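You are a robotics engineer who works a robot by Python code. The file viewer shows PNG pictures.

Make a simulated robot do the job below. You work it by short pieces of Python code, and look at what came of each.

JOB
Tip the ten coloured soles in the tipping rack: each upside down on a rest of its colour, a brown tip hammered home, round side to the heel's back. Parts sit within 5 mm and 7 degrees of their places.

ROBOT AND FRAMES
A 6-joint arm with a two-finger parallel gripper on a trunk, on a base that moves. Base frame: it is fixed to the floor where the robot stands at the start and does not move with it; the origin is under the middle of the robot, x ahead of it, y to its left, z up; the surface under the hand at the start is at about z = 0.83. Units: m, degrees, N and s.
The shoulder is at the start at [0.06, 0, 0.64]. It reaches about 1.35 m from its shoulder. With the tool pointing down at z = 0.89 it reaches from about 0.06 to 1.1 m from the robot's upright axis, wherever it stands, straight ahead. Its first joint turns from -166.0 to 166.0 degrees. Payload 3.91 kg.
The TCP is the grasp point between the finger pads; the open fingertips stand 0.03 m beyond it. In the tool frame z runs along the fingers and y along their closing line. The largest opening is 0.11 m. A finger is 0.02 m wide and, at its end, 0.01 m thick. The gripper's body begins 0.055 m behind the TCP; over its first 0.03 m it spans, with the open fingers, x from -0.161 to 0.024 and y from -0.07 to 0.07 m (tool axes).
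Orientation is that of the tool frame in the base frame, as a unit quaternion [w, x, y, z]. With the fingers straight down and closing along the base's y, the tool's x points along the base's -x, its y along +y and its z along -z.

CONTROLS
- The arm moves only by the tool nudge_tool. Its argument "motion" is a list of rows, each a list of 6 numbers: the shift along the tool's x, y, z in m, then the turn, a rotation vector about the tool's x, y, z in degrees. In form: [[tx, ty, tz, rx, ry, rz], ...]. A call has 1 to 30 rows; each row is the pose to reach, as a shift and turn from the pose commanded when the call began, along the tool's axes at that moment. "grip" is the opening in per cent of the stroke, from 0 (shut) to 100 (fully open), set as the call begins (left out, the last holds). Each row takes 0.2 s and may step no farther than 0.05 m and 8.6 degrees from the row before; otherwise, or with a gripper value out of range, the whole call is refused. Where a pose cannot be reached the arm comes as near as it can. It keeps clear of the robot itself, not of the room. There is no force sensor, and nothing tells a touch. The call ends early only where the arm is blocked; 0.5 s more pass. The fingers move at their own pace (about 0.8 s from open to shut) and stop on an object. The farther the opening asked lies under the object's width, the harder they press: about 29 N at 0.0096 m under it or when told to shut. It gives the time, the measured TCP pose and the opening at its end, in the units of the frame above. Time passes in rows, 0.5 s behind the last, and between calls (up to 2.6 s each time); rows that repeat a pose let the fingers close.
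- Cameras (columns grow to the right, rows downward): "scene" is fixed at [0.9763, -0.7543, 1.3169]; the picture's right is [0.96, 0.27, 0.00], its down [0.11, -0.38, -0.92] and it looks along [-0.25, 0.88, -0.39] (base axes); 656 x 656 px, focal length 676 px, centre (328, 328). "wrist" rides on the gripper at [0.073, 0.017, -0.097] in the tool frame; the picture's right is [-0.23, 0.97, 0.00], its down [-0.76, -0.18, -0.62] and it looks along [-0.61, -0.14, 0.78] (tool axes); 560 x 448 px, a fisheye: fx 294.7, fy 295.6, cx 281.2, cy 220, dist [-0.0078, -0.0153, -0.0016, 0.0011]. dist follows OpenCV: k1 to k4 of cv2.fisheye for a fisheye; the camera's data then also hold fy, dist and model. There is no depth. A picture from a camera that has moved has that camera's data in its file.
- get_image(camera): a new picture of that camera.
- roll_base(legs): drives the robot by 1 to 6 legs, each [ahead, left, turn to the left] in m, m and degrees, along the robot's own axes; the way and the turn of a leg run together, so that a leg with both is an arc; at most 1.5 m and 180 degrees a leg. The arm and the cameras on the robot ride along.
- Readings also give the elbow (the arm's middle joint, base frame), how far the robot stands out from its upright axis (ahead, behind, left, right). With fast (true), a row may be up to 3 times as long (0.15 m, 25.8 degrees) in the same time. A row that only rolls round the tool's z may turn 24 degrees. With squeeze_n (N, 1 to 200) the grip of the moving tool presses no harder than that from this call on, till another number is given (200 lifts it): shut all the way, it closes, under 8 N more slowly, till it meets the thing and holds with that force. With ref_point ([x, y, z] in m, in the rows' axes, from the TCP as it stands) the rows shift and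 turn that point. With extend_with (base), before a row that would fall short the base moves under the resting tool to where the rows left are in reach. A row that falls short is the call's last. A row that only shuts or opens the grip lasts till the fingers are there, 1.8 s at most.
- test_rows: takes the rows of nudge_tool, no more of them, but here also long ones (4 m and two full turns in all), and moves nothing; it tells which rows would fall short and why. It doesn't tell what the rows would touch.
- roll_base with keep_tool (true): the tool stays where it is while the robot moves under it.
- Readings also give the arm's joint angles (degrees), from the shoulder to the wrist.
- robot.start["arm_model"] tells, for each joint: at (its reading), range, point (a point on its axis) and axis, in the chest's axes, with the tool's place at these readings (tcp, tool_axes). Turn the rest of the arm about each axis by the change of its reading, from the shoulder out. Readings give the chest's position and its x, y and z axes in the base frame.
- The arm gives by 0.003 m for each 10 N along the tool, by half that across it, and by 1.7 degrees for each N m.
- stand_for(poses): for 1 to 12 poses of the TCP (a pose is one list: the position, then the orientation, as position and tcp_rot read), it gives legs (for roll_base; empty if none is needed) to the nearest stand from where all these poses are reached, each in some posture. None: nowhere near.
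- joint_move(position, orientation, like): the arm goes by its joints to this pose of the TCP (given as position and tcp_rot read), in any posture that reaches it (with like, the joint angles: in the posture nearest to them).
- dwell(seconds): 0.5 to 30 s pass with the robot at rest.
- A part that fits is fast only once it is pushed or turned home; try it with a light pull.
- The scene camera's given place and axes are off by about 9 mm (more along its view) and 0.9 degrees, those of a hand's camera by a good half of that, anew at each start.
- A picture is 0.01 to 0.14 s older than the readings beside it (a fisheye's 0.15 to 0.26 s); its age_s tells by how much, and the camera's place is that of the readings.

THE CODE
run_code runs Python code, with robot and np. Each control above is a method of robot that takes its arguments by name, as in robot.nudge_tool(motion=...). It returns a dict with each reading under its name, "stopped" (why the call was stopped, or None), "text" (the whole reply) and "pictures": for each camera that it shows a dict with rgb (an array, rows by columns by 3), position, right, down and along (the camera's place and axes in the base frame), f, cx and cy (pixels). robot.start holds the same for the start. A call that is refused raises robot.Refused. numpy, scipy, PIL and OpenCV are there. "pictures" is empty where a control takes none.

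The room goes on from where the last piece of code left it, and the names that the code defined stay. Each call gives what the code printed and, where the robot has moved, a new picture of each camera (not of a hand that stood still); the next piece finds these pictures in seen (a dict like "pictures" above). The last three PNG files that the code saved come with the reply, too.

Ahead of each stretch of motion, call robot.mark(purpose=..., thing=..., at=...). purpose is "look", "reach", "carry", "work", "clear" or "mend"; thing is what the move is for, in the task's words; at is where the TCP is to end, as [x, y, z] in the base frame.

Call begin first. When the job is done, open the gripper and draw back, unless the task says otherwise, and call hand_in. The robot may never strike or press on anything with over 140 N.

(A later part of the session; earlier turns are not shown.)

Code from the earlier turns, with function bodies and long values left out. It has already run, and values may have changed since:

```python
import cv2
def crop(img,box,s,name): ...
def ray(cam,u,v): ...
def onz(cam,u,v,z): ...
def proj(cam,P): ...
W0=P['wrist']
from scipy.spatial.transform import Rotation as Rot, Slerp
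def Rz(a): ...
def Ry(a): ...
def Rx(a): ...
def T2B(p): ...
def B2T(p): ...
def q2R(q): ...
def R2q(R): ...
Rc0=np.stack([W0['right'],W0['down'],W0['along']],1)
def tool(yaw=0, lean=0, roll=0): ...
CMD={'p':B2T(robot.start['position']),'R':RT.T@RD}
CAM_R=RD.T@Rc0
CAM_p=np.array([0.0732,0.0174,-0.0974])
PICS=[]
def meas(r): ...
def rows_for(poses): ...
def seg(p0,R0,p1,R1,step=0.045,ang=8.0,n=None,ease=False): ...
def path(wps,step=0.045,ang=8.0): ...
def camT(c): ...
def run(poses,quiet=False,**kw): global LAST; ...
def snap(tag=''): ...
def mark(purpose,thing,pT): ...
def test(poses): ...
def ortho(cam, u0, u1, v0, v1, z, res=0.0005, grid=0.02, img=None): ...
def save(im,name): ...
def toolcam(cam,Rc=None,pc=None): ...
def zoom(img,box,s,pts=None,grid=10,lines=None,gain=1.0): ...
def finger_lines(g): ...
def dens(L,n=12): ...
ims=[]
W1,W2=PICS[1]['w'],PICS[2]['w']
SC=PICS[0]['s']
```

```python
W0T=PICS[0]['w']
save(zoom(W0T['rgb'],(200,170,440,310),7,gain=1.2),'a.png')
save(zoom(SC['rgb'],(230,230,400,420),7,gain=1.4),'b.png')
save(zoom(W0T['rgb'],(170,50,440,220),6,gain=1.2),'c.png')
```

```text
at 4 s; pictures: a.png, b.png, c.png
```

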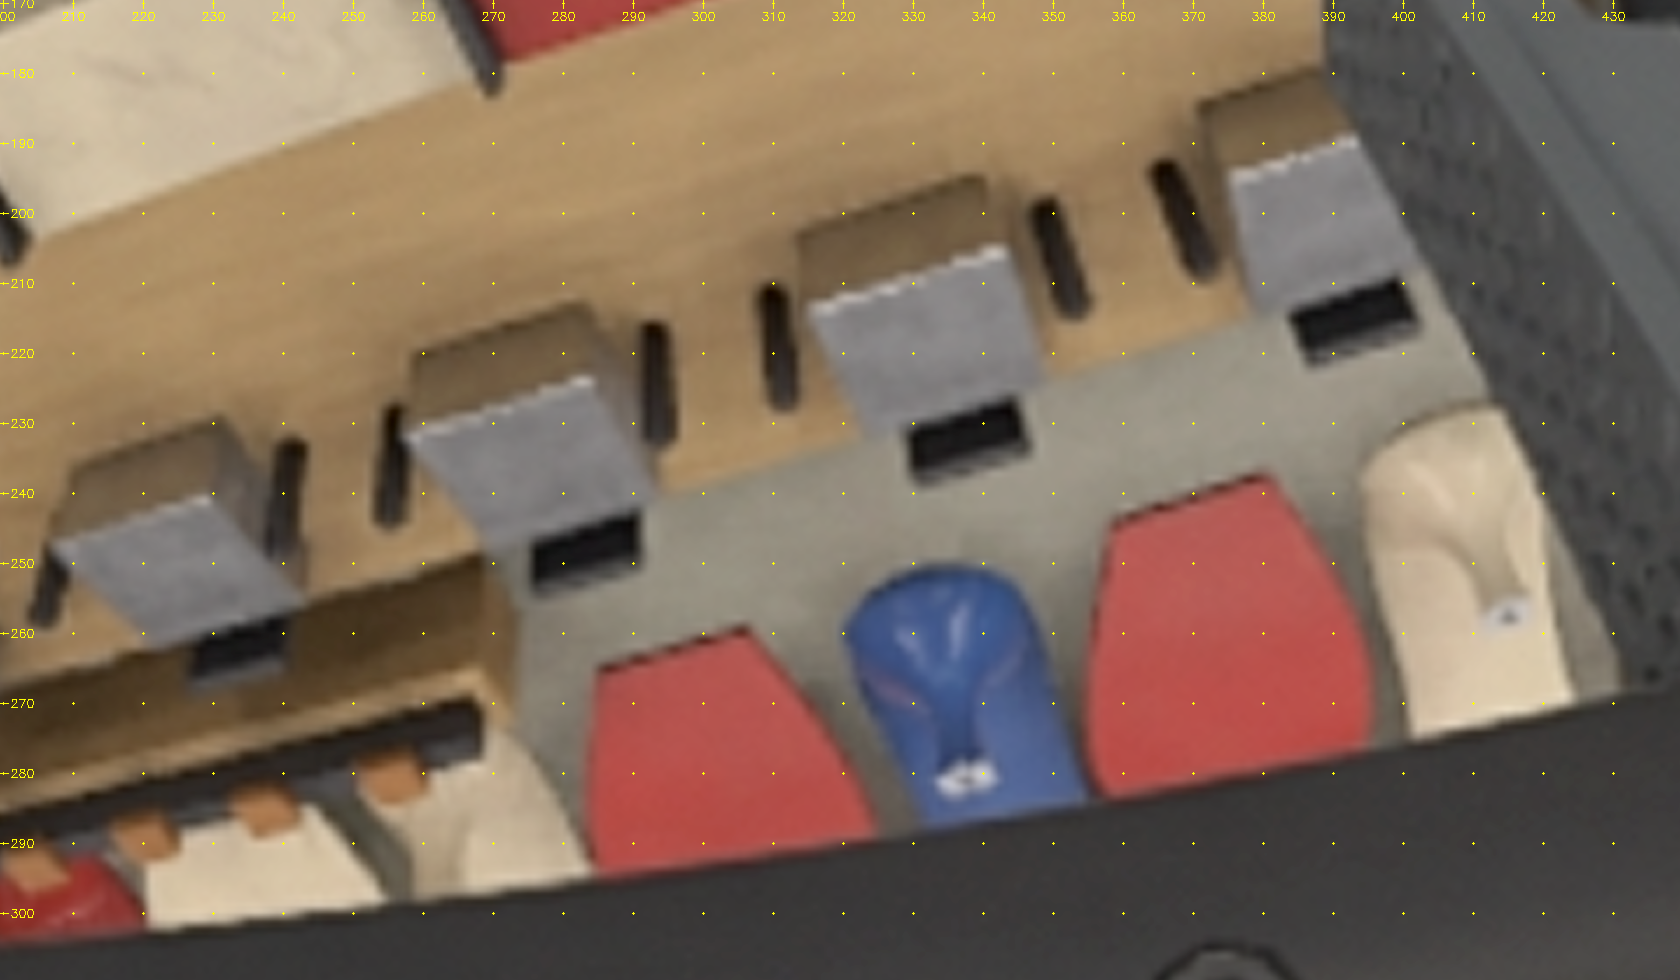

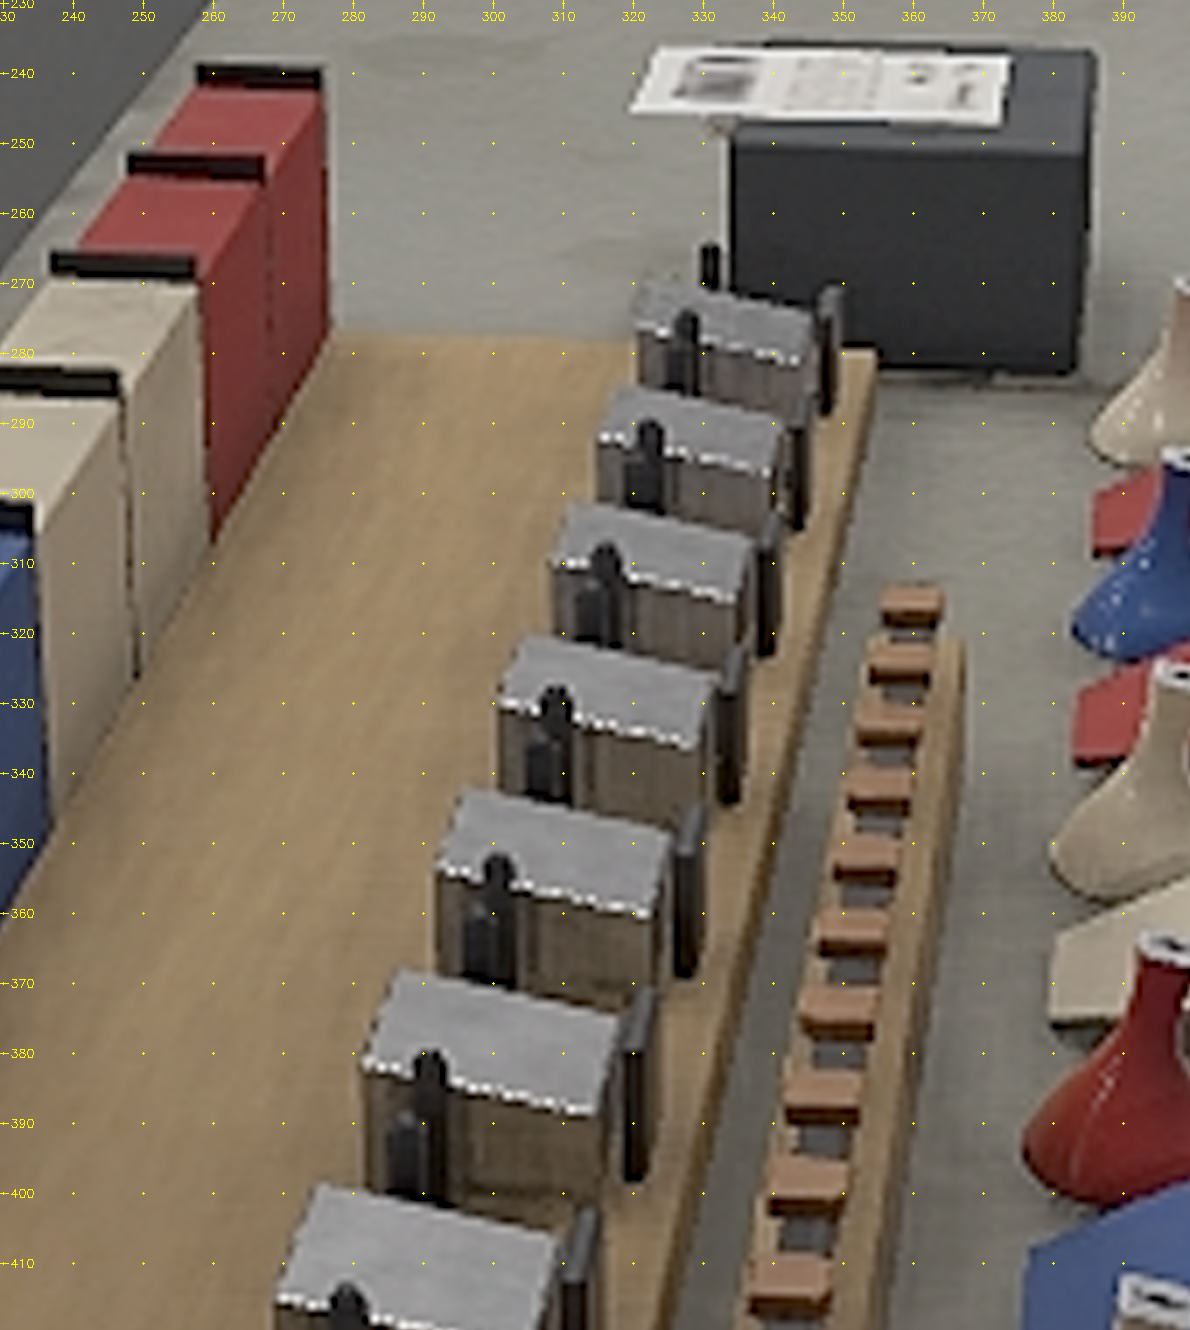

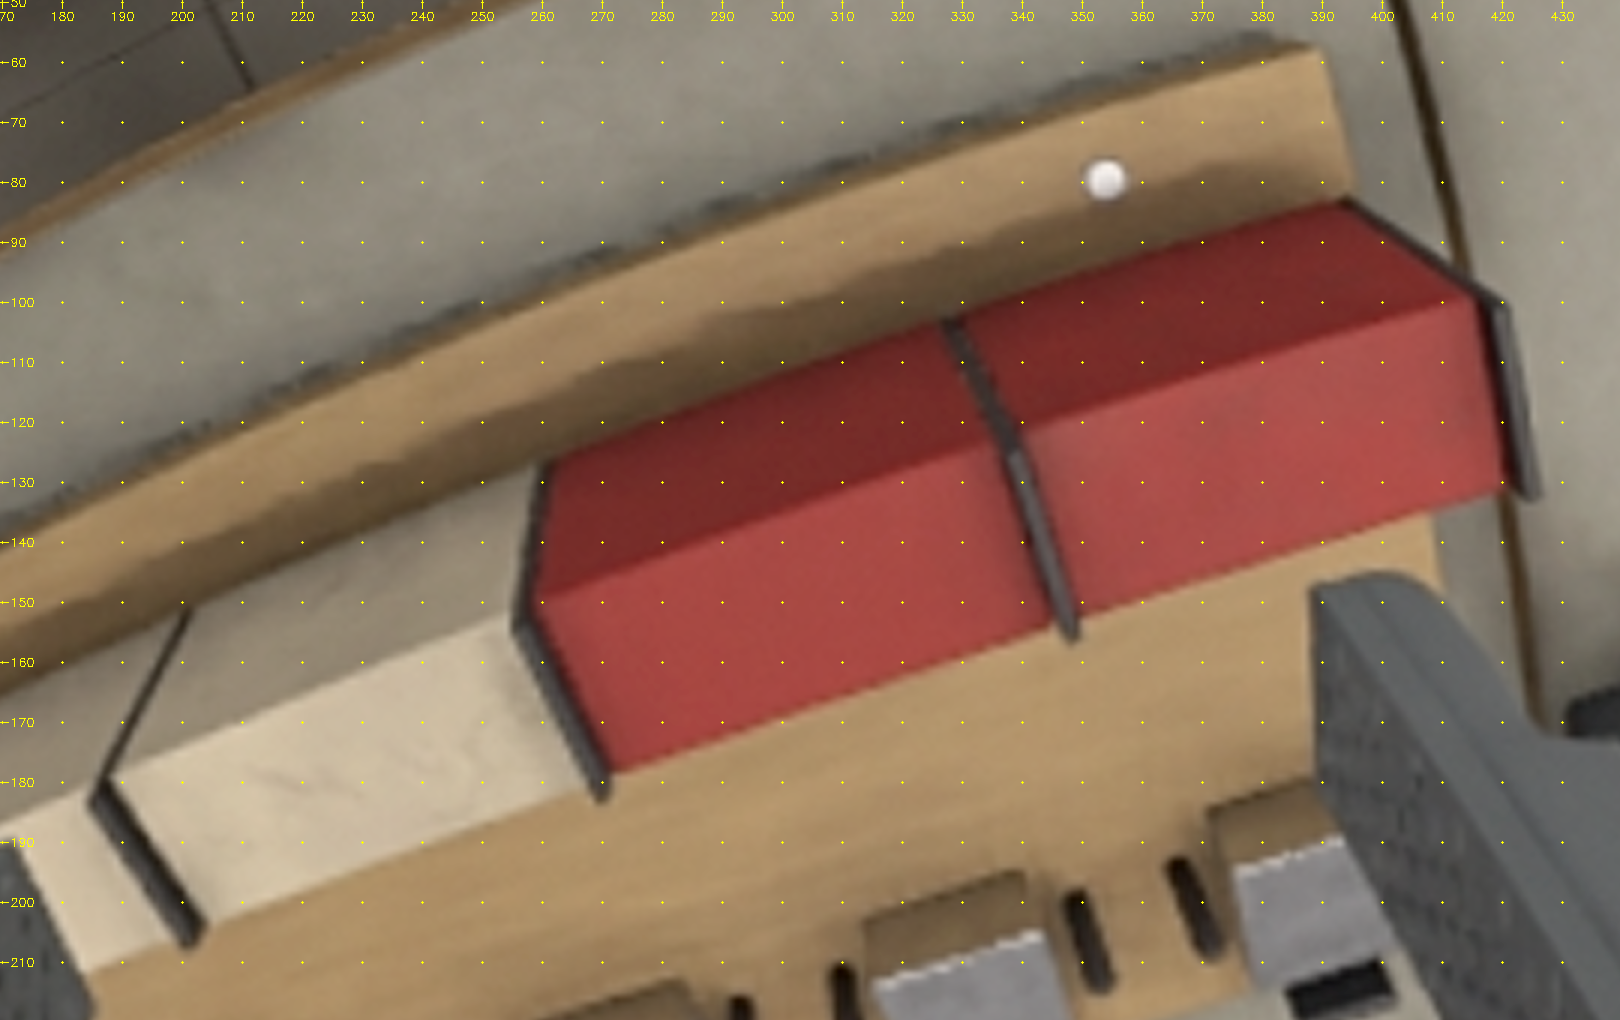

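```python
from scipy.optimize import least_squares
def camRp(c): return np.stack([c['right'],c['down'],c['along']],1), np.array(c['position'])
def orth(R):
    U,_,Vt=np.linalg.svd(R); return U@Vt
# nominal hand camera rotation: mean over readings
CAM_R=orth(sum([q2R(robot.start['tcp_rot']).T@Rc0]+[d['log']['R'].T@camRp(d['w'])[0] for d in PICS[1:]]))
CAM_p=np.mean([q2R(robot.start['tcp_rot']).T@(W0['position']-np.array(robot.start['position']))]+[d['log']['R'].T@(d['w']['position']-d['log']['p']) for d in PICS[1:]],0)
print(CAM_R,CAM_p)
def toolpose(d):
    Rc,pc=camRp(d['w']); R=orth(Rc)@CAM_R.T; return pc-R@CAM_p,R
for d in PICS:
    p,R=toolpose(d); print((p-d['cp'])*1e3,Rot.from_matrix(R@d['cR'].T).as_rotvec(degrees=True))
def mk(cam,R,p):
    c=dict(cam); c['position']=p; c['right'],c['down'],c['along']=R[:,0],R[:,1],R[:,2]; return c
def rv(x): return Rot.from_rotvec(x,degrees=True).as_matrix()
OBS=[]  # (picture index or 's', name, (u,v))
def add(k,**kw):
    for n,uv in kw.items(): OBS.append((k,n,uv))
add('s',A1a=(210,570.8),A1b=(222.3,538.3),A1c=(270.3,549.5),A1d=(262.5,583),A2a=(234.3,506.3),A2b=(243.8,481.2),A2c=(287,491),A2d=(280.8,517),
 A3a=(253.4,455.8),A3b=(261.3,435.3),A3c=(299.2,444.2),A3d=(294.3,465),A4a=(268.6,415.3),A4b=(275,398.6),A4c=(309.3,406.2),A4d=(305.5,423),
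 A5a=(281.2,381.8),A5b=(286.5,367.8),A5c=(318.3,374.5),A5d=(315,389),A6a=(291.6,353.8),A6b=(296,342),A6c=(325.5,348.5),A6d=(322.7,360.3),
 A7a=(300.5,329.8),A7b=(304.3,320),A7c=(331.5,325.5),A7d=(329,336.3),A8a=(308,309.7),A8b=(311.5,301.3),A8d=(334.6,315.3),A9a=(314.6,291.7),A9d=(339.6,297.2),A10a=(320.3,276.2),A10d=(344,281.5),
 h1=(561.4,458.1),h2=(394.9,415.4),h3=(538.4,396.1),h4=(396.6,365.1),h5=(521.6,349.6),h6=(398.4,326.4),h7=(508.6,313.9),h8=(399.4,295.1),h9=(498.4,285.6),h10=(400.1,270.6))
add(1,A7a=(151.4,17),A7c=(211,44.8),A7d=(168.7,59.3),A6a=(77.7,57.3),A6b=(108.7,38.3),A6c=(127.3,77.5),A6d=(97,93.2),A5a=(28.8,93),A5b=(49.3,77),A5c=(68,109.2),A5d=(47,122.7),
 A4b=(11,109.3),A4c=(27.3,135.5),A4d=(13.3,146),A8d=(262.8,30.4),A8c=(311.6,21),A9d=(364.3,15.2),A9c=(408.3,12.8),A10d=(451.6,15),A10c=(484.3,17.5),
 h1=(86,295.7),h2=(49,211.7),h4=(116,188.7),h5=(224,285),h6=(228,158.3),h7=(326,270.3),h8=(375,130.7),h10=(493.9,118.2),
 t7a=(277,107.3),t7b=(317.3,99.2),t9a=(406.2,87.5),t9b=(439.7,84.5),t5a=(159.5,138),t5b=(191.8,128.5))
add(2,A4a=(91,44.3),A4b=(127.7,23.3),A4c=(147.3,67.3),A4d=(111.3,84.5),A3a=(33.8,84.8),A3b=(57.3,66.7),A3c=(76.8,102.5),A3d=(53,117.7),A5c=(245.2,33.5),A5d=(197,48.4),
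 A6d=(303,21.5),A6c=(354.6,13.8),A7d=(407.8,12),A7c=(449.3,12.8),A2b=(12.5,103.3),A2c=(30.3,132.5),A2d=(15,144),
 h2=(159.3,183.3),h3=(271.3,290),h4=(301,150.5),h6=(447,128),h7=(476,249.3),h8=(543.3,121.3),h9=(543.7,230),t7a=(467,86.7),t7b=(495.8,86.5),t5a=(348.3,98),t5b=(387.5,93))
add(0,A9a=(315,213.5),A9b=(343,204.7),A9c=(348.7,224),A9d=(323,232.5),A8a=(257.2,231.7),A8b=(283.8,223.2),A8c=(293.5,240.7),A8d=(269.3,248.5),A7a=(207,247.7),A7b=(229.5,240.2),A7c=(242.8,256),A7d=(221,262.7),
 A10a=(375,194.5),A10d=(379,214),h8=(337.6,280.8),h10=(414.8,257.4),t7a=(284.7,265),t7b=(306.3,259),t9a=(358.5,244),t9b=(381,237.3))
FOBS=[(.1102,-1,1,(171.8,189.3)),(.1102,-1,-1,(185.5,217.3)),(.1102,1,1,(387.5,147.5)),(.0719,-1,1,(204,181.6)),(.0719,-1,-1,(216.3,212.3)),(.0719,1,1,(350.3,152.5)),(.0719,1,-1,(353.5,187)),
      (.0549,-1,1,(219.3,178.2)),(.0549,-1,-1,(231,209.5)),(.0549,1,1,(333.5,155))]
def tri(obs):
    A=np.zeros((3,3)); b=np.zeros(3)
    for c,uv in obs:
        d=ray(c,*uv); d/=np.linalg.norm(d); M=np.eye(3)-np.outer(d,d); A+=M; b+=M@c['position']
    return np.linalg.solve(A,b)
import re
def anv(rk,i,c):
    # rk: u,v of rack middle, yaw, pitch, half len, half width, z front, z back
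    su={'a':-1,'b':-1,'c':1,'d':1}[c]; sv={'a':-1,'b':1,'c':1,'d':-1}[c]
    q=Rz(rk[2])@np.array([su*rk[4],(i-5.5)*rk[3]+sv*rk[5],0]); return np.array([rk[0]+q[0],rk[1]+q[1],rk[6] if su<0 else rk[7]])
def BA(sp=0.0005,sr=0.07,verbose=True):
    global CAL
    names=sorted({n for k,n,uv in OBS if not re.match(r'A\d+[abcd]$',n)}); pics=sorted({k for k,n,uv in OBS if k!='s'})
    cam0=lambda k: PICS[0]['s'] if k=='s' else PICS[k]['w']
    X0=[tri([(cam0(k),uv) for k,m,uv in OBS if m==n]) for n in names]
    x0=np.r_[np.zeros(12),[0.0023,0.0095,0.03],[0.707,0,0,0.09,0.022,0.02,0.872,0.865],np.zeros(6*len(pics)),np.ravel(X0)]
    TP={k:toolpose(PICS[k]) for k in pics}; Rs,ps=camRp(PICS[0]['s'])
    def un(x):
        Rc=CAM_R@rv(x[0:3]); pc=CAM_p+x[3:6]; cams={'s':mk(PICS[0]['s'],orth(Rs)@rv(x[6:9]),ps+x[9:12])}
        for j,k in enumerate(pics):
            e=x[23+6*j:29+6*j]; p,R=TP[k]; R=rv(e[:3])@R; p=p+e[3:]
            cams[k]=mk(PICS[k]['w'],R@Rc,p+R@pc)
        X=dict(zip(names,x[23+6*len(pics):].reshape(-1,3))); return Rc,pc,cams,X
    def res(x):
        Rc,pc,cams,X=un(x); r=[]
        for k,n,uv in OBS:
            m=re.match(r'A(\d+)([abcd])$',n)
            Pt=anv(x[15:23],int(m[1]),m[2]) if m else X[n]
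            r+=list((proj(cams[k],Pt)[0]-uv)/0.4)
        tc=mk(PICS[0]['w'],Rc,pc)
        for g,sy,sx,uv in FOBS: r+=list((proj(tc,[sx*x[13],sy*(g+x[12])/2,x[14]])[0]-uv)/0.5)
        r+=list(x[0:3]/0.4)+list(x[3:6]/0.003)+list(x[6:9]/0.6)+list(x[9:12]/0.008)+[(x[12]-0.001)/0.002,(x[13]-0.01)/0.001,(x[14]-0.03)/0.0005]
        for j in range(len(pics)): r+=list(x[23+6*j:26+6*j]/sr)+list(x[26+6*j:29+6*j]/sp)
        return np.array(r)
    s=least_squares(res,x0,x_scale='jac',loss='soft_l1',f_scale=2); x=s.x
    sd=np.sqrt(np.diag(np.linalg.inv(s.jac.T@s.jac)))
    Rc,pc,cams,X=un(x); CAL=dict(Rc=Rc,pc=pc,cams=cams,X=X,rk=x[15:23],fing=x[12:15],x=x)
    if verbose:
        r=s.fun[:2*len(OBS)].reshape(-1,2)*0.4; print('rms px',np.sqrt((r**2).mean()),'bad',[(OBS[i][0],OBS[i][1],np.round(r[i],1)) for i in range(len(OBS)) if np.abs(r[i]).max()>1.0])
        print('finger res',np.round(s.fun[2*len(OBS):2*len(OBS)+2*len(FOBS)]*0.5,1))
        print('wrist rot',x[:3],sd[:3],'pos mm',x[3:6]*1e3,sd[3:6]*1e3); print('scene',x[6:9],x[9:12]*1e3); print('fing',x[12:15],sd[12:15]); print('rack',x[15:23],'\n',sd[15:23])
        for j,k in enumerate(pics): print(k,x[23+6*j:26+6*j],x[26+6*j:29+6*j]*1e3)
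        for n in names: print(n,X[n])
BA()
```

```text
[[-0.2281 -0.7614 -0.6068]
 [ 0.9736 -0.1786 -0.1419]
 [-0.0003 -0.6232  0.7821]] [ 0.0726  0.0183 -0.0972]
[-0.9509 -0.8918  0.1055] [-0.018   0.1136 -0.0401]
[-1.8117 -2.2165  0.771 ] [ 0.0081 -0.1115  0.005 ]
[ 0.8028 -3.3632  0.5225] [0.0189 0.0028 0.0279]
rms px 0.25024363367995117 bad []
finger res [-0.  -0.   0.5  0.6  0.2 -0.6 -0.3  0.1  0.3 -0.4 -0.   0.2  0.2 -0.1 -0.3 -0.   0.1 -0.4 -0.4  0.6]
wrist rot [-0.2359  0.5    -0.4949] [0.1378 0.0796 0.0823] pos mm [ 3.578  -0.5598  0.4941] [0.6616 0.2658 1.0684]
scene [ 0.1704 -0.1656  0.0059] [ 2.2464 13.6738 -7.3136]
fing [0.0028 0.01   0.03  ] [0.0006 0.0001 0.0005]
rack [0.7049 0.0083 0.228  0.0924 0.0235 0.0217 0.8696 0.8605] 
 [0.0008 0.0005 0.0874 0.0002 0.0001 0.0001 0.0012 0.0012]
0 [ 0.0369 -0.0216 -0.0024] [-0.1205  0.1541  0.2169]
1 [-0.1284  0.0074  0.0542] [-0.0099 -0.3062 -0.1729]
2 [ 0.0626 -0.0068 -0.0561] [ 0.1217  0.1004 -0.0157]
h1 [ 1.0326 -0.2133  0.8715]
h10 [0.8399 0.451  0.8721]
h2 [ 0.8424 -0.1393  0.872 ]
h3 [ 1.0318 -0.0668  0.872 ]
h4 [0.8418 0.0075 0.8718]
h5 [1.0313 0.0817 0.8719]
h6 [0.8411 0.1541 0.8718]
h7 [1.0305 0.2302 0.8714]
h8 [0.8407 0.3035 0.8717]
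h9 [1.0304 0.3794 0.8713]
t5a [0.8144 0.0654 0.8241]
t5b [0.8152 0.1087 0.8223]
t7a [0.8149 0.2104 0.8217]
t7b [0.8142 0.2552 0.8228]
t9a [0.8143 0.3582 0.8226]
t9b [0.813  0.4018 0.8241]
at 4 s; pictures: none, as the robot has not moved
```

```python
SC=CAL['cams']['s']; Wc={k:CAL['cams'][k] for k in(0,1,2)}
def onv(cam,u,v,vv):
    d=ray(cam,u,v); p=cam['position']; return p+d*(vv-p[1])/d[1]
def onu(cam,u,v,uu):
    d=ray(cam,u,v); p=cam['position']; return p+d*(uu-p[0])/d[0]
def side(cam,u0,u1,z0,z1,v,res=0.0002,grid=0.01,gain=1.3):
    us=np.arange(u0,u1,res); zs=np.arange(z1,z0,-res); Z,U=np.meshgrid(zs,us,indexing='ij')
    px=proj(cam,np.stack([U.ravel(),np.full(U.size,v),Z.ravel()],1)).reshape(U.shape+(2,)).astype(np.float32)
    im=cv2.remap(cam['rgb'],px[...,0],px[...,1],cv2.INTER_CUBIC); im=np.clip(255*(im/255.)**(1/gain),0,255).astype(np.uint8); ov=im.copy()
    for u in np.arange(np.ceil(u0/grid)*grid,u1,grid):
        x=int(round((u-u0)/res)); cv2.line(ov,(x,0),(x,im.shape[0]),(0,255,0),1); cv2.putText(im,'%.2f'%u,(x+2,12),0,0.4,(255,255,0),1)
    for z in np.arange(np.ceil(z0/grid)*grid,z1,grid):
        y=int(round((z1-z)/res)); cv2.line(ov,(0,y),(im.shape[1],y),(0,255,0),1); cv2.putText(im,'%.2f'%z,(2,y-2),0,0.4,(255,255,0),1)
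    return cv2.addWeighted(im,0.75,ov,0.25,0)
print('strip front bottom',tri([(SC,(331,465.5)),(Wc[2],(118,113))]))
for z in(0.82,): 
    print('wall',onz(SC,650,640,z),onz(SC,472,194,z),onz(Wc[2],300,282,z),onz(Wc[1],300,271,z))
print('rack corner top', tri([(SC,(355,279.5)),(Wc[1],(493.8,32.8))]))
print('strip top corner', tri([(SC,(330.8,438.5)),(Wc[2],(102,126))]), tri([(Wc[1],(252.5,72)),(Wc[2],(476.5,50.5))]))
print('ridge', tri([(SC,(337.8,425)),(Wc[2],(101,137.5))]),tri([(Wc[1],(249,83)),(Wc[2],(482.5,60))]))
print('divider10', tri([(SC,(257.5,239)),(Wc[0],(420,100))]),tri([(SC,(275.7,239.3)),(Wc[0],(425.5,132.5))]))
print('divider9', tri([(SC,(247.5,252)),(Wc[0],(339,125.5))]),tri([(SC,(267.3,252.5)),(Wc[0],(348.5,156))]))
print('divider8', tri([(SC,(236.5,266)),(Wc[0],(256.5,154.5))]),tri([(SC,(257.5,266.5)),(Wc[0],(269.7,183))]))
print('pin A4+',tri([(SC,(275.5,425)),(Wc[2],(63.5,77))]),'pin A5-',tri([(SC,(279.3,413.5)),(Wc[2],(82.5,65))]))
save(side(SC,0.80,1.09,0.80,0.90,-0.2133),'a.png')
save(side(SC,0.50,0.78,0.80,0.93,0.0083-4.5*.0924-0.0217),'b.png')
save(np.hstack([zoom(SC['rgb'],(530,445,590,515),11,gain=1.5),zoom(SC['rgb'],(362,400,422,470),11,gain=1.5)]),'c.png')
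```

```text
strip front bottom [ 0.7652 -0.1836  0.8208]
wall [ 1.0759 -0.4166  0.82  ] [1.0728 1.4868 0.82  ] [ 1.0874 -0.0346  0.82  ] [1.0823 0.1873 0.82  ]
rack corner top [0.7443 0.4748 0.8406]
strip top corner [ 0.7653 -0.1829  0.8598] [0.7645 0.1989 0.8592]
ridge [ 0.7733 -0.1776  0.8763] [0.7714 0.1953 0.8742]
divider10 [0.5377 0.4706 0.9245] [0.5767 0.4704 0.9251]
divider9 [0.5383 0.3774 0.9242] [0.5772 0.3777 0.9239]
divider8 [0.5383 0.2853 0.9244] [0.5773 0.2846 0.9247]
pin A4+ [ 0.6979 -0.19    0.8788] pin A5- [ 0.6979 -0.1626  0.8789]
at 4 s; pictures: a.png, b.png, c.png
```

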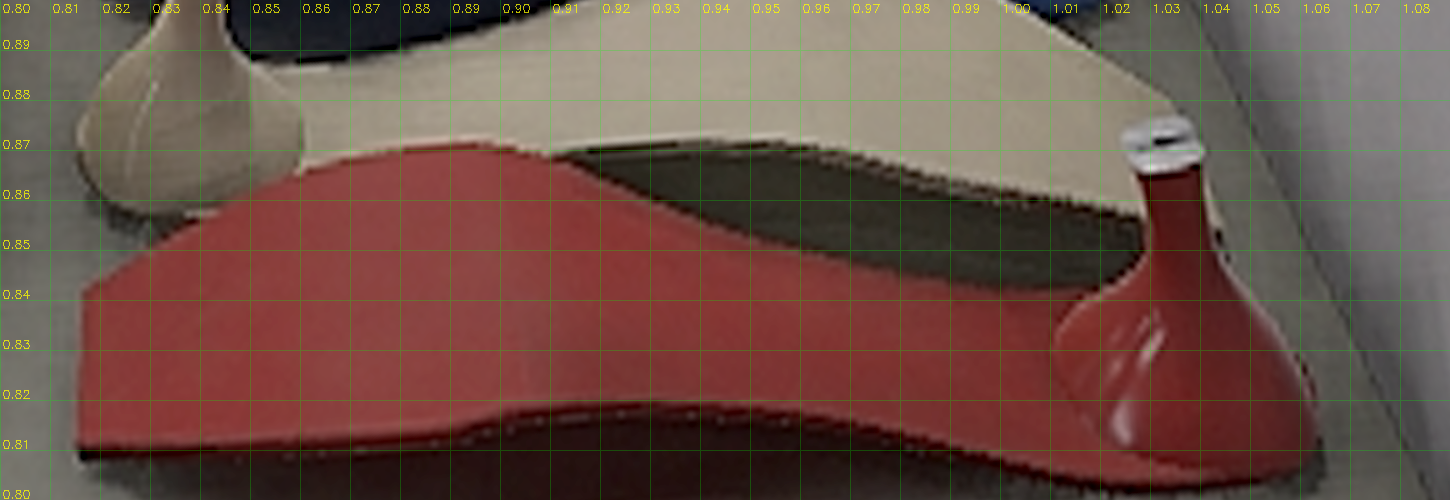

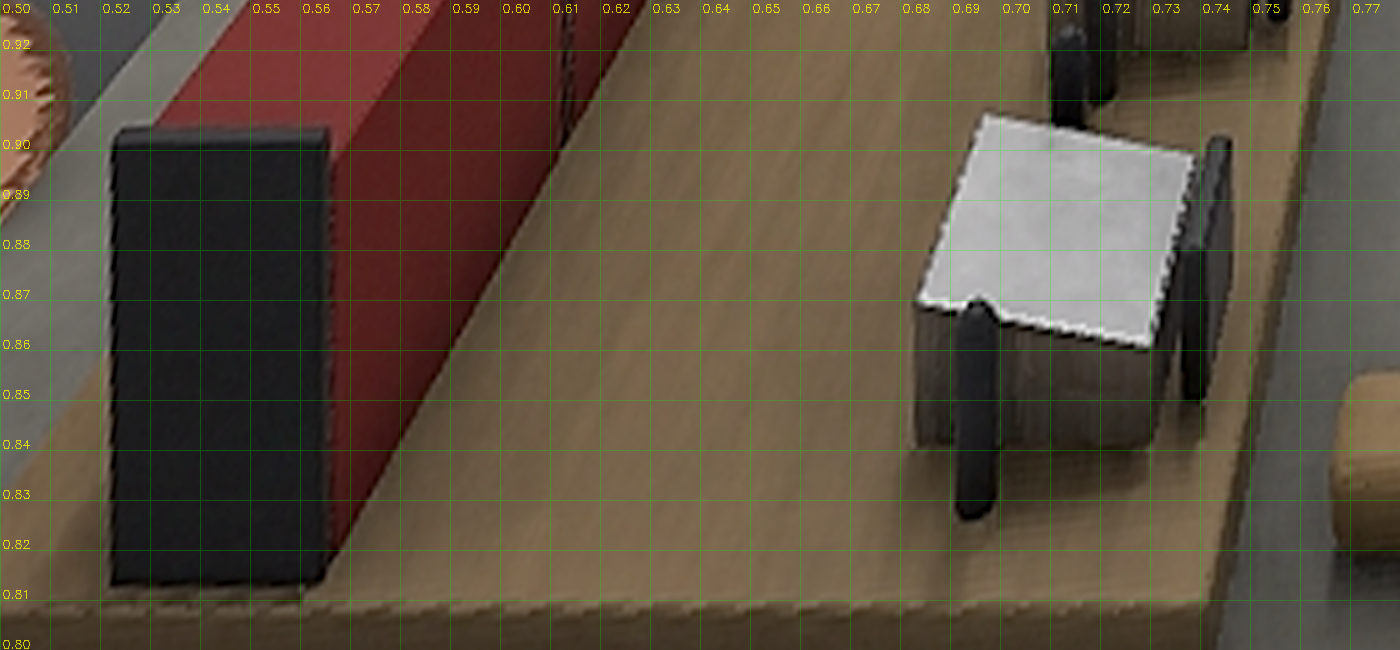

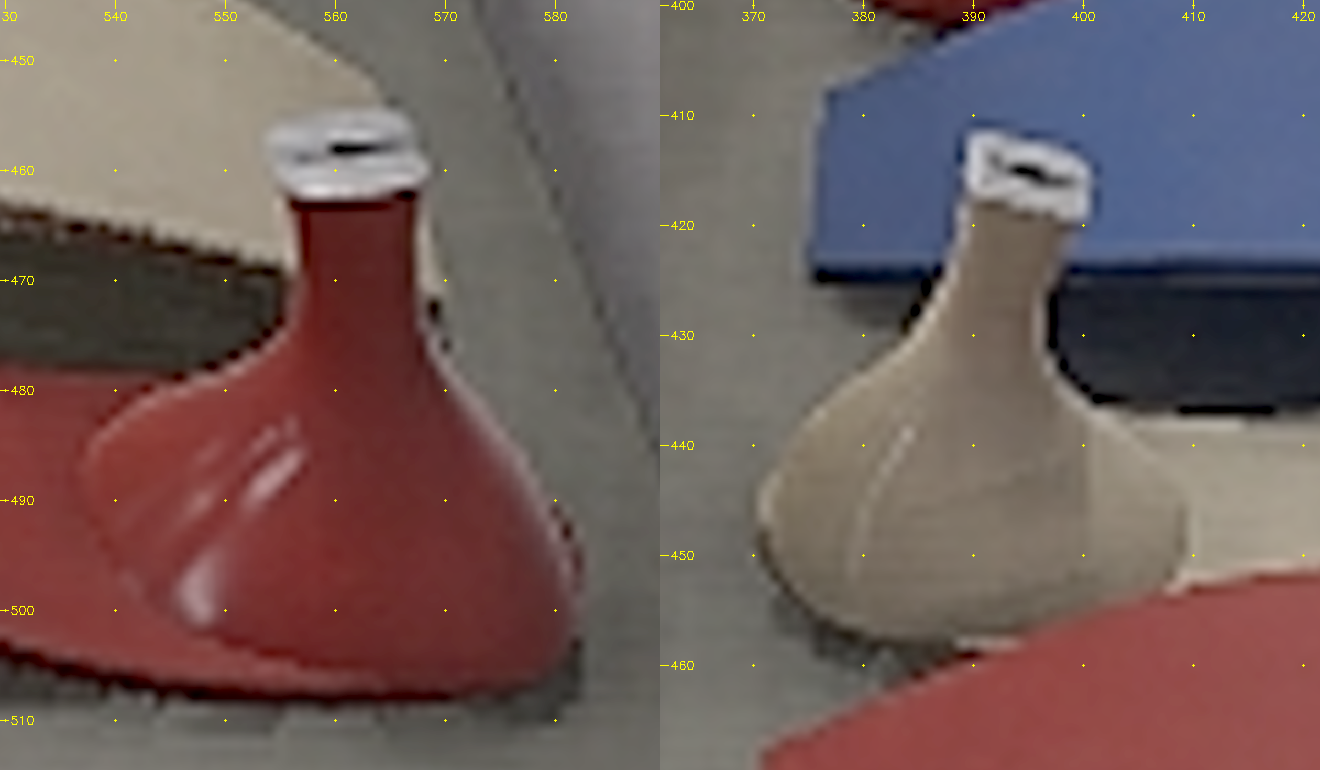

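```python
def scam(d):
    c=dict(CAL['cams']['s']); c['rgb']=d['s']['rgb']; return c
def wcam(d,dp=(0,0,0),pose=None):
    p,R=toolpose(d) if pose is None else pose
    return mk(d['w'],R@CAL['Rc'],p+R@CAL['pc']+np.array(dp))
p2,R2=toolpose(PICS[2]); print(p2)
save(side(scam(PICS[2]),0.68,1.0,0.96,1.30,p2[1],res=0.0003,grid=0.02,gain=1.6),'a.png')
p1,R1=toolpose(PICS[1]); print(p1)
save(side(scam(PICS[1]),0.68,1.0,0.98,1.32,p1[1],res=0.0003,grid=0.02,gain=1.6),'b.png')
```

```text
[ 0.8008 -0.0034  1.0205]
[0.7982 0.2178 1.0408]
at 4 s; pictures: a.png, b.png
```

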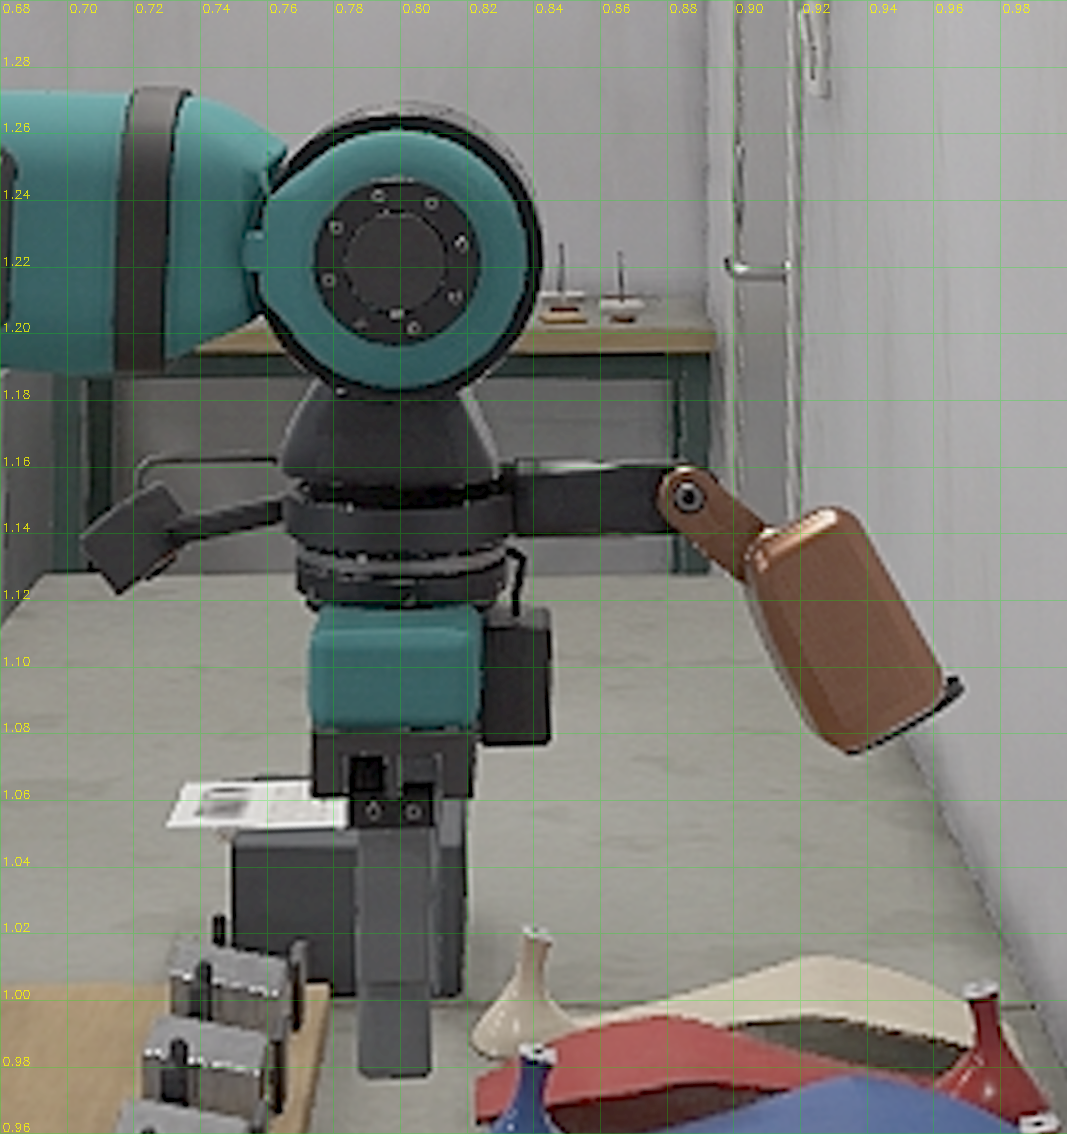

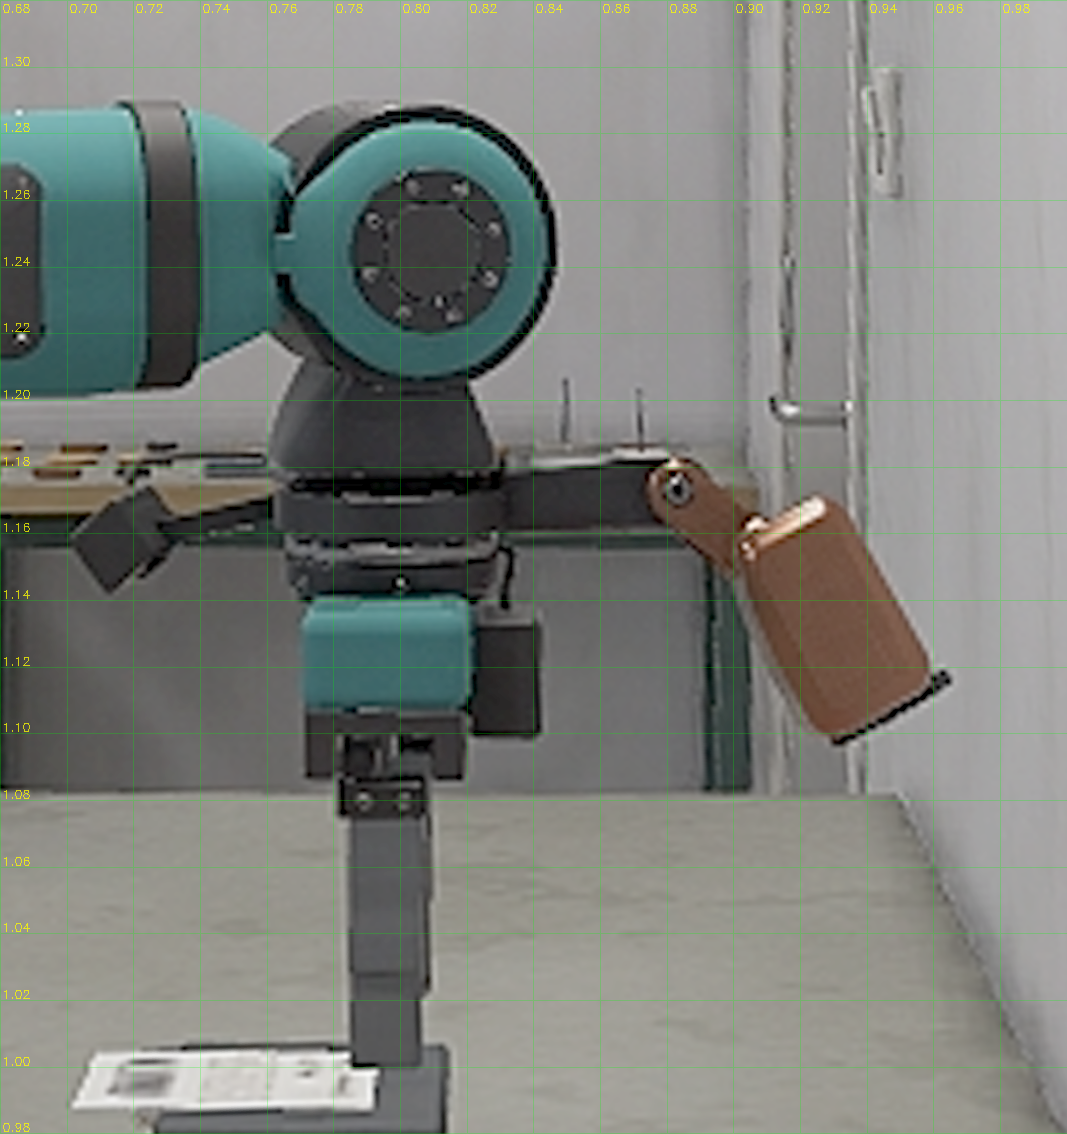

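```python
CMD['p']=CMD['p']+np.array([0,-0.003,0.0006])
YAW=0.23
HP=np.array([[-.165,s*.05,-.077] for s in(-1,1)]+[[-.13,s*.05,-.056] for s in(-1,1)]+[[-.135,s*.05,-.13] for s in(-1,1)]+
  [[.097,y,-.115] for y in(0,.04)]+[[.086,y,-.099] for y in(0,.04)]+[[a*.024,s*.07,z] for a in(-1,1) for s in(-1,1) for z in(-.05,-.1)]+[[a*.055,s*.055,-.205] for a in(-1,1) for s in(-1,1)])
def check(poses,extra=None):
    um=-9; zm=9
    for p,R in poses:
        Q=p+HP@R.T
        um=max(um,Q[:,0].max()); zm=min(zm,Q[:,2].min())
    print('rows',len(poses),'hand max u %.3f  min z %.3f'%(um,zm))
H={i:CAL['X']['h%d'%i].copy() for i in range(1,11)}
def grasp_pose(h,R,depth=0.015,below=0.0025):
    # cap centre lies on the pads' middle line, 'depth' behind the finger ends
    c=h-np.array([0,0,below]); return c-R[:,2]*(0.03-depth)
Rg=tool(YAW,54); pg=grasp_pose(H[1],Rg); print(pg)
pre=pg+np.array([-0.012,0,0.035])
poses=path([((0.87,-0.13,0.99),tool(YAW,32)),(pre,Rg,dict(ease=True))])
check(poses); check([(pg,Rg)]); test(poses+[(pg,Rg)])
```

```text
[ 1.0204 -0.2134  0.8779]
rows 11 hand max u 1.043  min z 0.901
rows 1 hand max u 1.055  min z 0.866
every row is in reach
at 4 s; pictures: scene, wrist
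```

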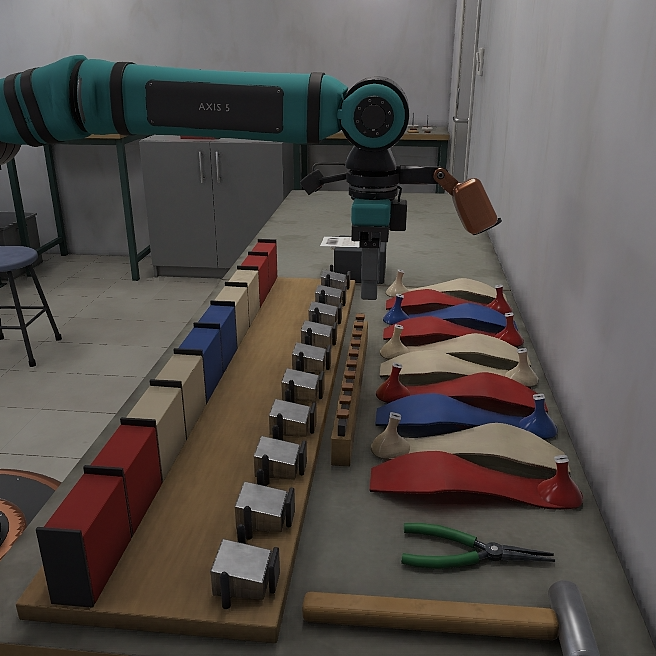

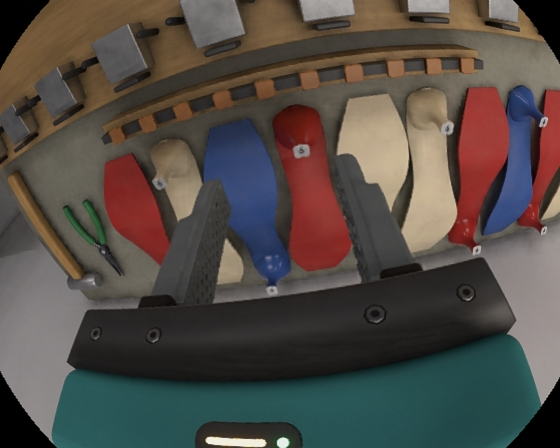

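```python
mark('reach','red sole',pg)
r=run(poses,grip=32)
d=snap('pre1'); c=wcam(d); print(proj(c,H[1]), (toolpose(d)[0]-CMD['p'])*1e3)
q=proj(c,H[1])[0]
save(zoom(c['rgb'],(q[0]-80,q[1]-60,q[0]+80,q[1]+100),6,pts=[q]),'a.png')
save(side(scam(d),0.78,1.10,0.80,1.06,-0.2133,res=0.0003,grid=0.02,gain=1.5),'b.png')
```

```text
t 7.9 n 11 p [ 1.0064 -0.2119  0.9136] err mm [-2.   1.5  0.7] rot [ 0.21  0.29 -0.09] g 0.0352 j [5.2, 22.5, 0.0, 86.1, 34.2, 21.7, -40.9] STOP None
[[269.6612 138.3996]] [-1.8421  0.7138  0.698 ]
at 8 s; pictures: scene, wrist, a.png, b.png
```

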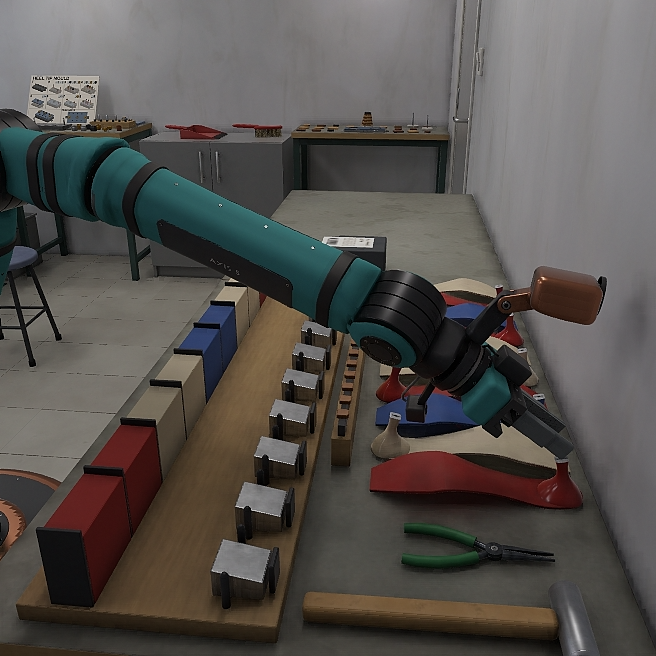

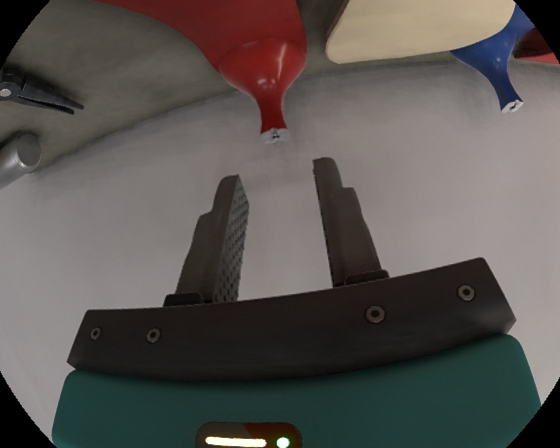

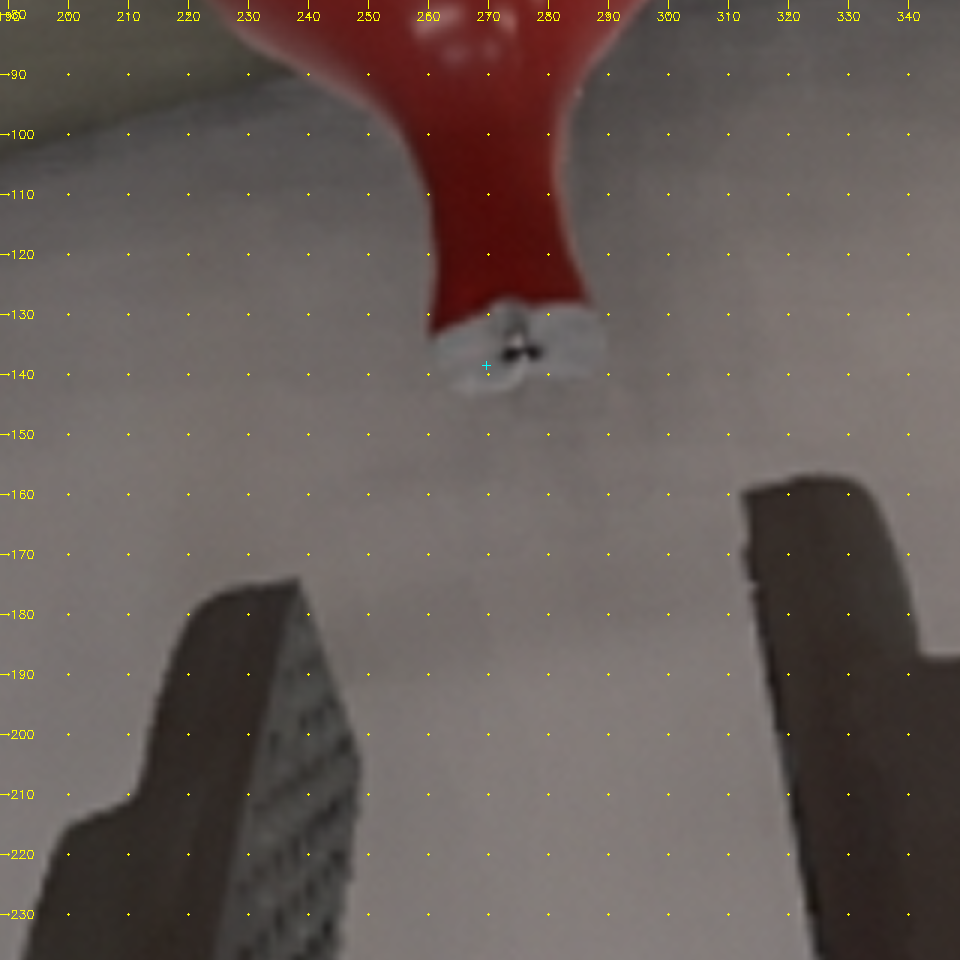

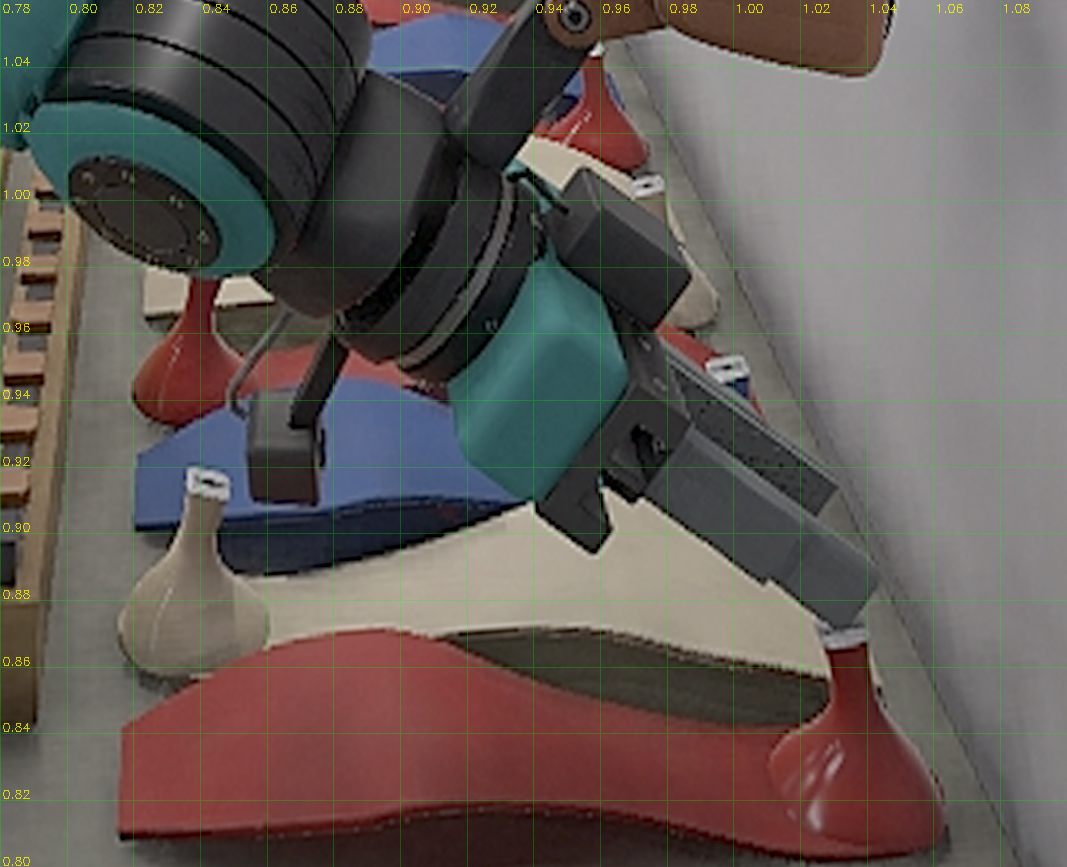

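```python
save(zoom(c['rgb'],(470,60,550,130),10,pts=proj(c,H[3]),gain=1.4),'a.png')
add(3,h1=(275.3,135.8),h3=(512,106))
FOBS+=[(.0352,-1,1,(238.3,174)),(.0352,-1,-1,(249,204.5)),(.0352,1,1,(312.3,159.5))]
BA(sp=0.001,sr=0.1)
```

```text
rms px 0.2477672966287683 bad []
finger res [-0.1  0.   0.2  0.4  0.5 -0.6 -0.1  0.   0.4 -0.6 -0.2  0.3  0.  -0.3  0.  -0.1  0.3 -0.7 -0.7  0.7 -0.4  0.1 -0.2  1.   0.3 -0.2]
wrist rot [-0.1656  0.5083 -0.5163] [0.159  0.097  0.0918] pos mm [ 2.6369 -0.8012  1.6011] [0.4619 0.276  0.8672]
scene [ 0.173  -0.2184  0.0172] [ 3.251  17.4752 -9.2165]
fing [0.0019 0.0098 0.0299] [0.0004 0.0001 0.0005]
rack [0.7054 0.009  0.2719 0.0921 0.0235 0.0216 0.8692 0.8602] 
 [0.0009 0.0007 0.1047 0.0002 0.0001 0.0001 0.0011 0.0011]
0 [ 0.0319 -0.0476 -0.0013] [ 0.1683 -0.0144  0.4945]
1 [-0.1467 -0.0004  0.0757] [-0.3146 -0.0345 -0.3226]
2 [ 0.0861  0.0162 -0.0368] [ 0.0325  0.9427 -0.0859]
3 [ 0.0299 -0.0004 -0.0175] [ 0.0608 -1.1368  0.049 ]
h1 [ 1.0323 -0.2114  0.8712]
h10 [0.8396 0.4504 0.8716]
h2 [ 0.8426 -0.138   0.8715]
h3 [ 1.0313 -0.0654  0.871 ]
h4 [0.8419 0.0083 0.8713]
h5 [1.0307 0.0825 0.8713]
h6 [0.8411 0.1544 0.8713]
h7 [1.0298 0.2304 0.8707]
h8 [0.8406 0.3034 0.8713]
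h9 [1.0295 0.379  0.8707]
t5a [0.8145 0.066  0.8237]
t5b [0.8152 0.1092 0.8219]
t7a [0.8148 0.2105 0.8215]
t7b [0.8142 0.2552 0.8226]
t9a [0.8141 0.3578 0.8223]
t9b [0.8129 0.4013 0.8238]
at 8 s; pictures: a.png
```

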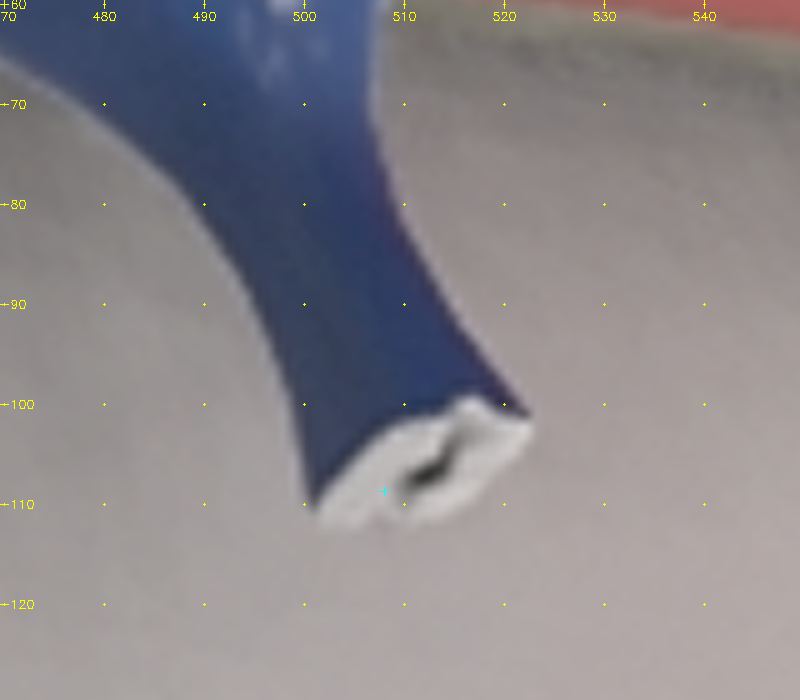

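```python
H={i:CAL['X']['h%d'%i].copy() for i in range(1,11)}
off=np.array([-0.0015,-0.0004,0.0007])   # actual minus commanded here
pg=grasp_pose(H[1],Rg)-off
mark('reach','red sole',pg)
r=run(path([(pg,Rg,dict(n=3,ease=True))]))
r=run([(pg,Rg)],grip=0)
d=snap('g1'); c=wcam(d)
save(zoom(c['rgb'],(190,90,380,250),6,gain=1.5),'a.png')
save(side(scam(d),0.78,1.10,0.80,1.06,-0.2114,res=0.0003,grid=0.02,gain=1.5),'b.png')
```

```text
t 9.1 n 3 p [ 1.0203 -0.2109  0.8754] err mm [-1.3  0.2 -1.4] rot [ 0.26  0.28 -0.19] g 0.0352 j [4.9, 24.6, 0.0, 86.9, 38.4, 19.1, -45.2] STOP None
t 10.3 n 1 p [ 1.0202 -0.2113  0.8758] err mm [-1.4 -0.2 -1. ] rot [-0.17  0.06 -0.14] g 0.0143 j [4.8, 24.6, 0.0, 86.9, 37.6, 19.0, -44.8] STOP None
at 10 s; pictures: scene, wrist, a.png, b.png
```

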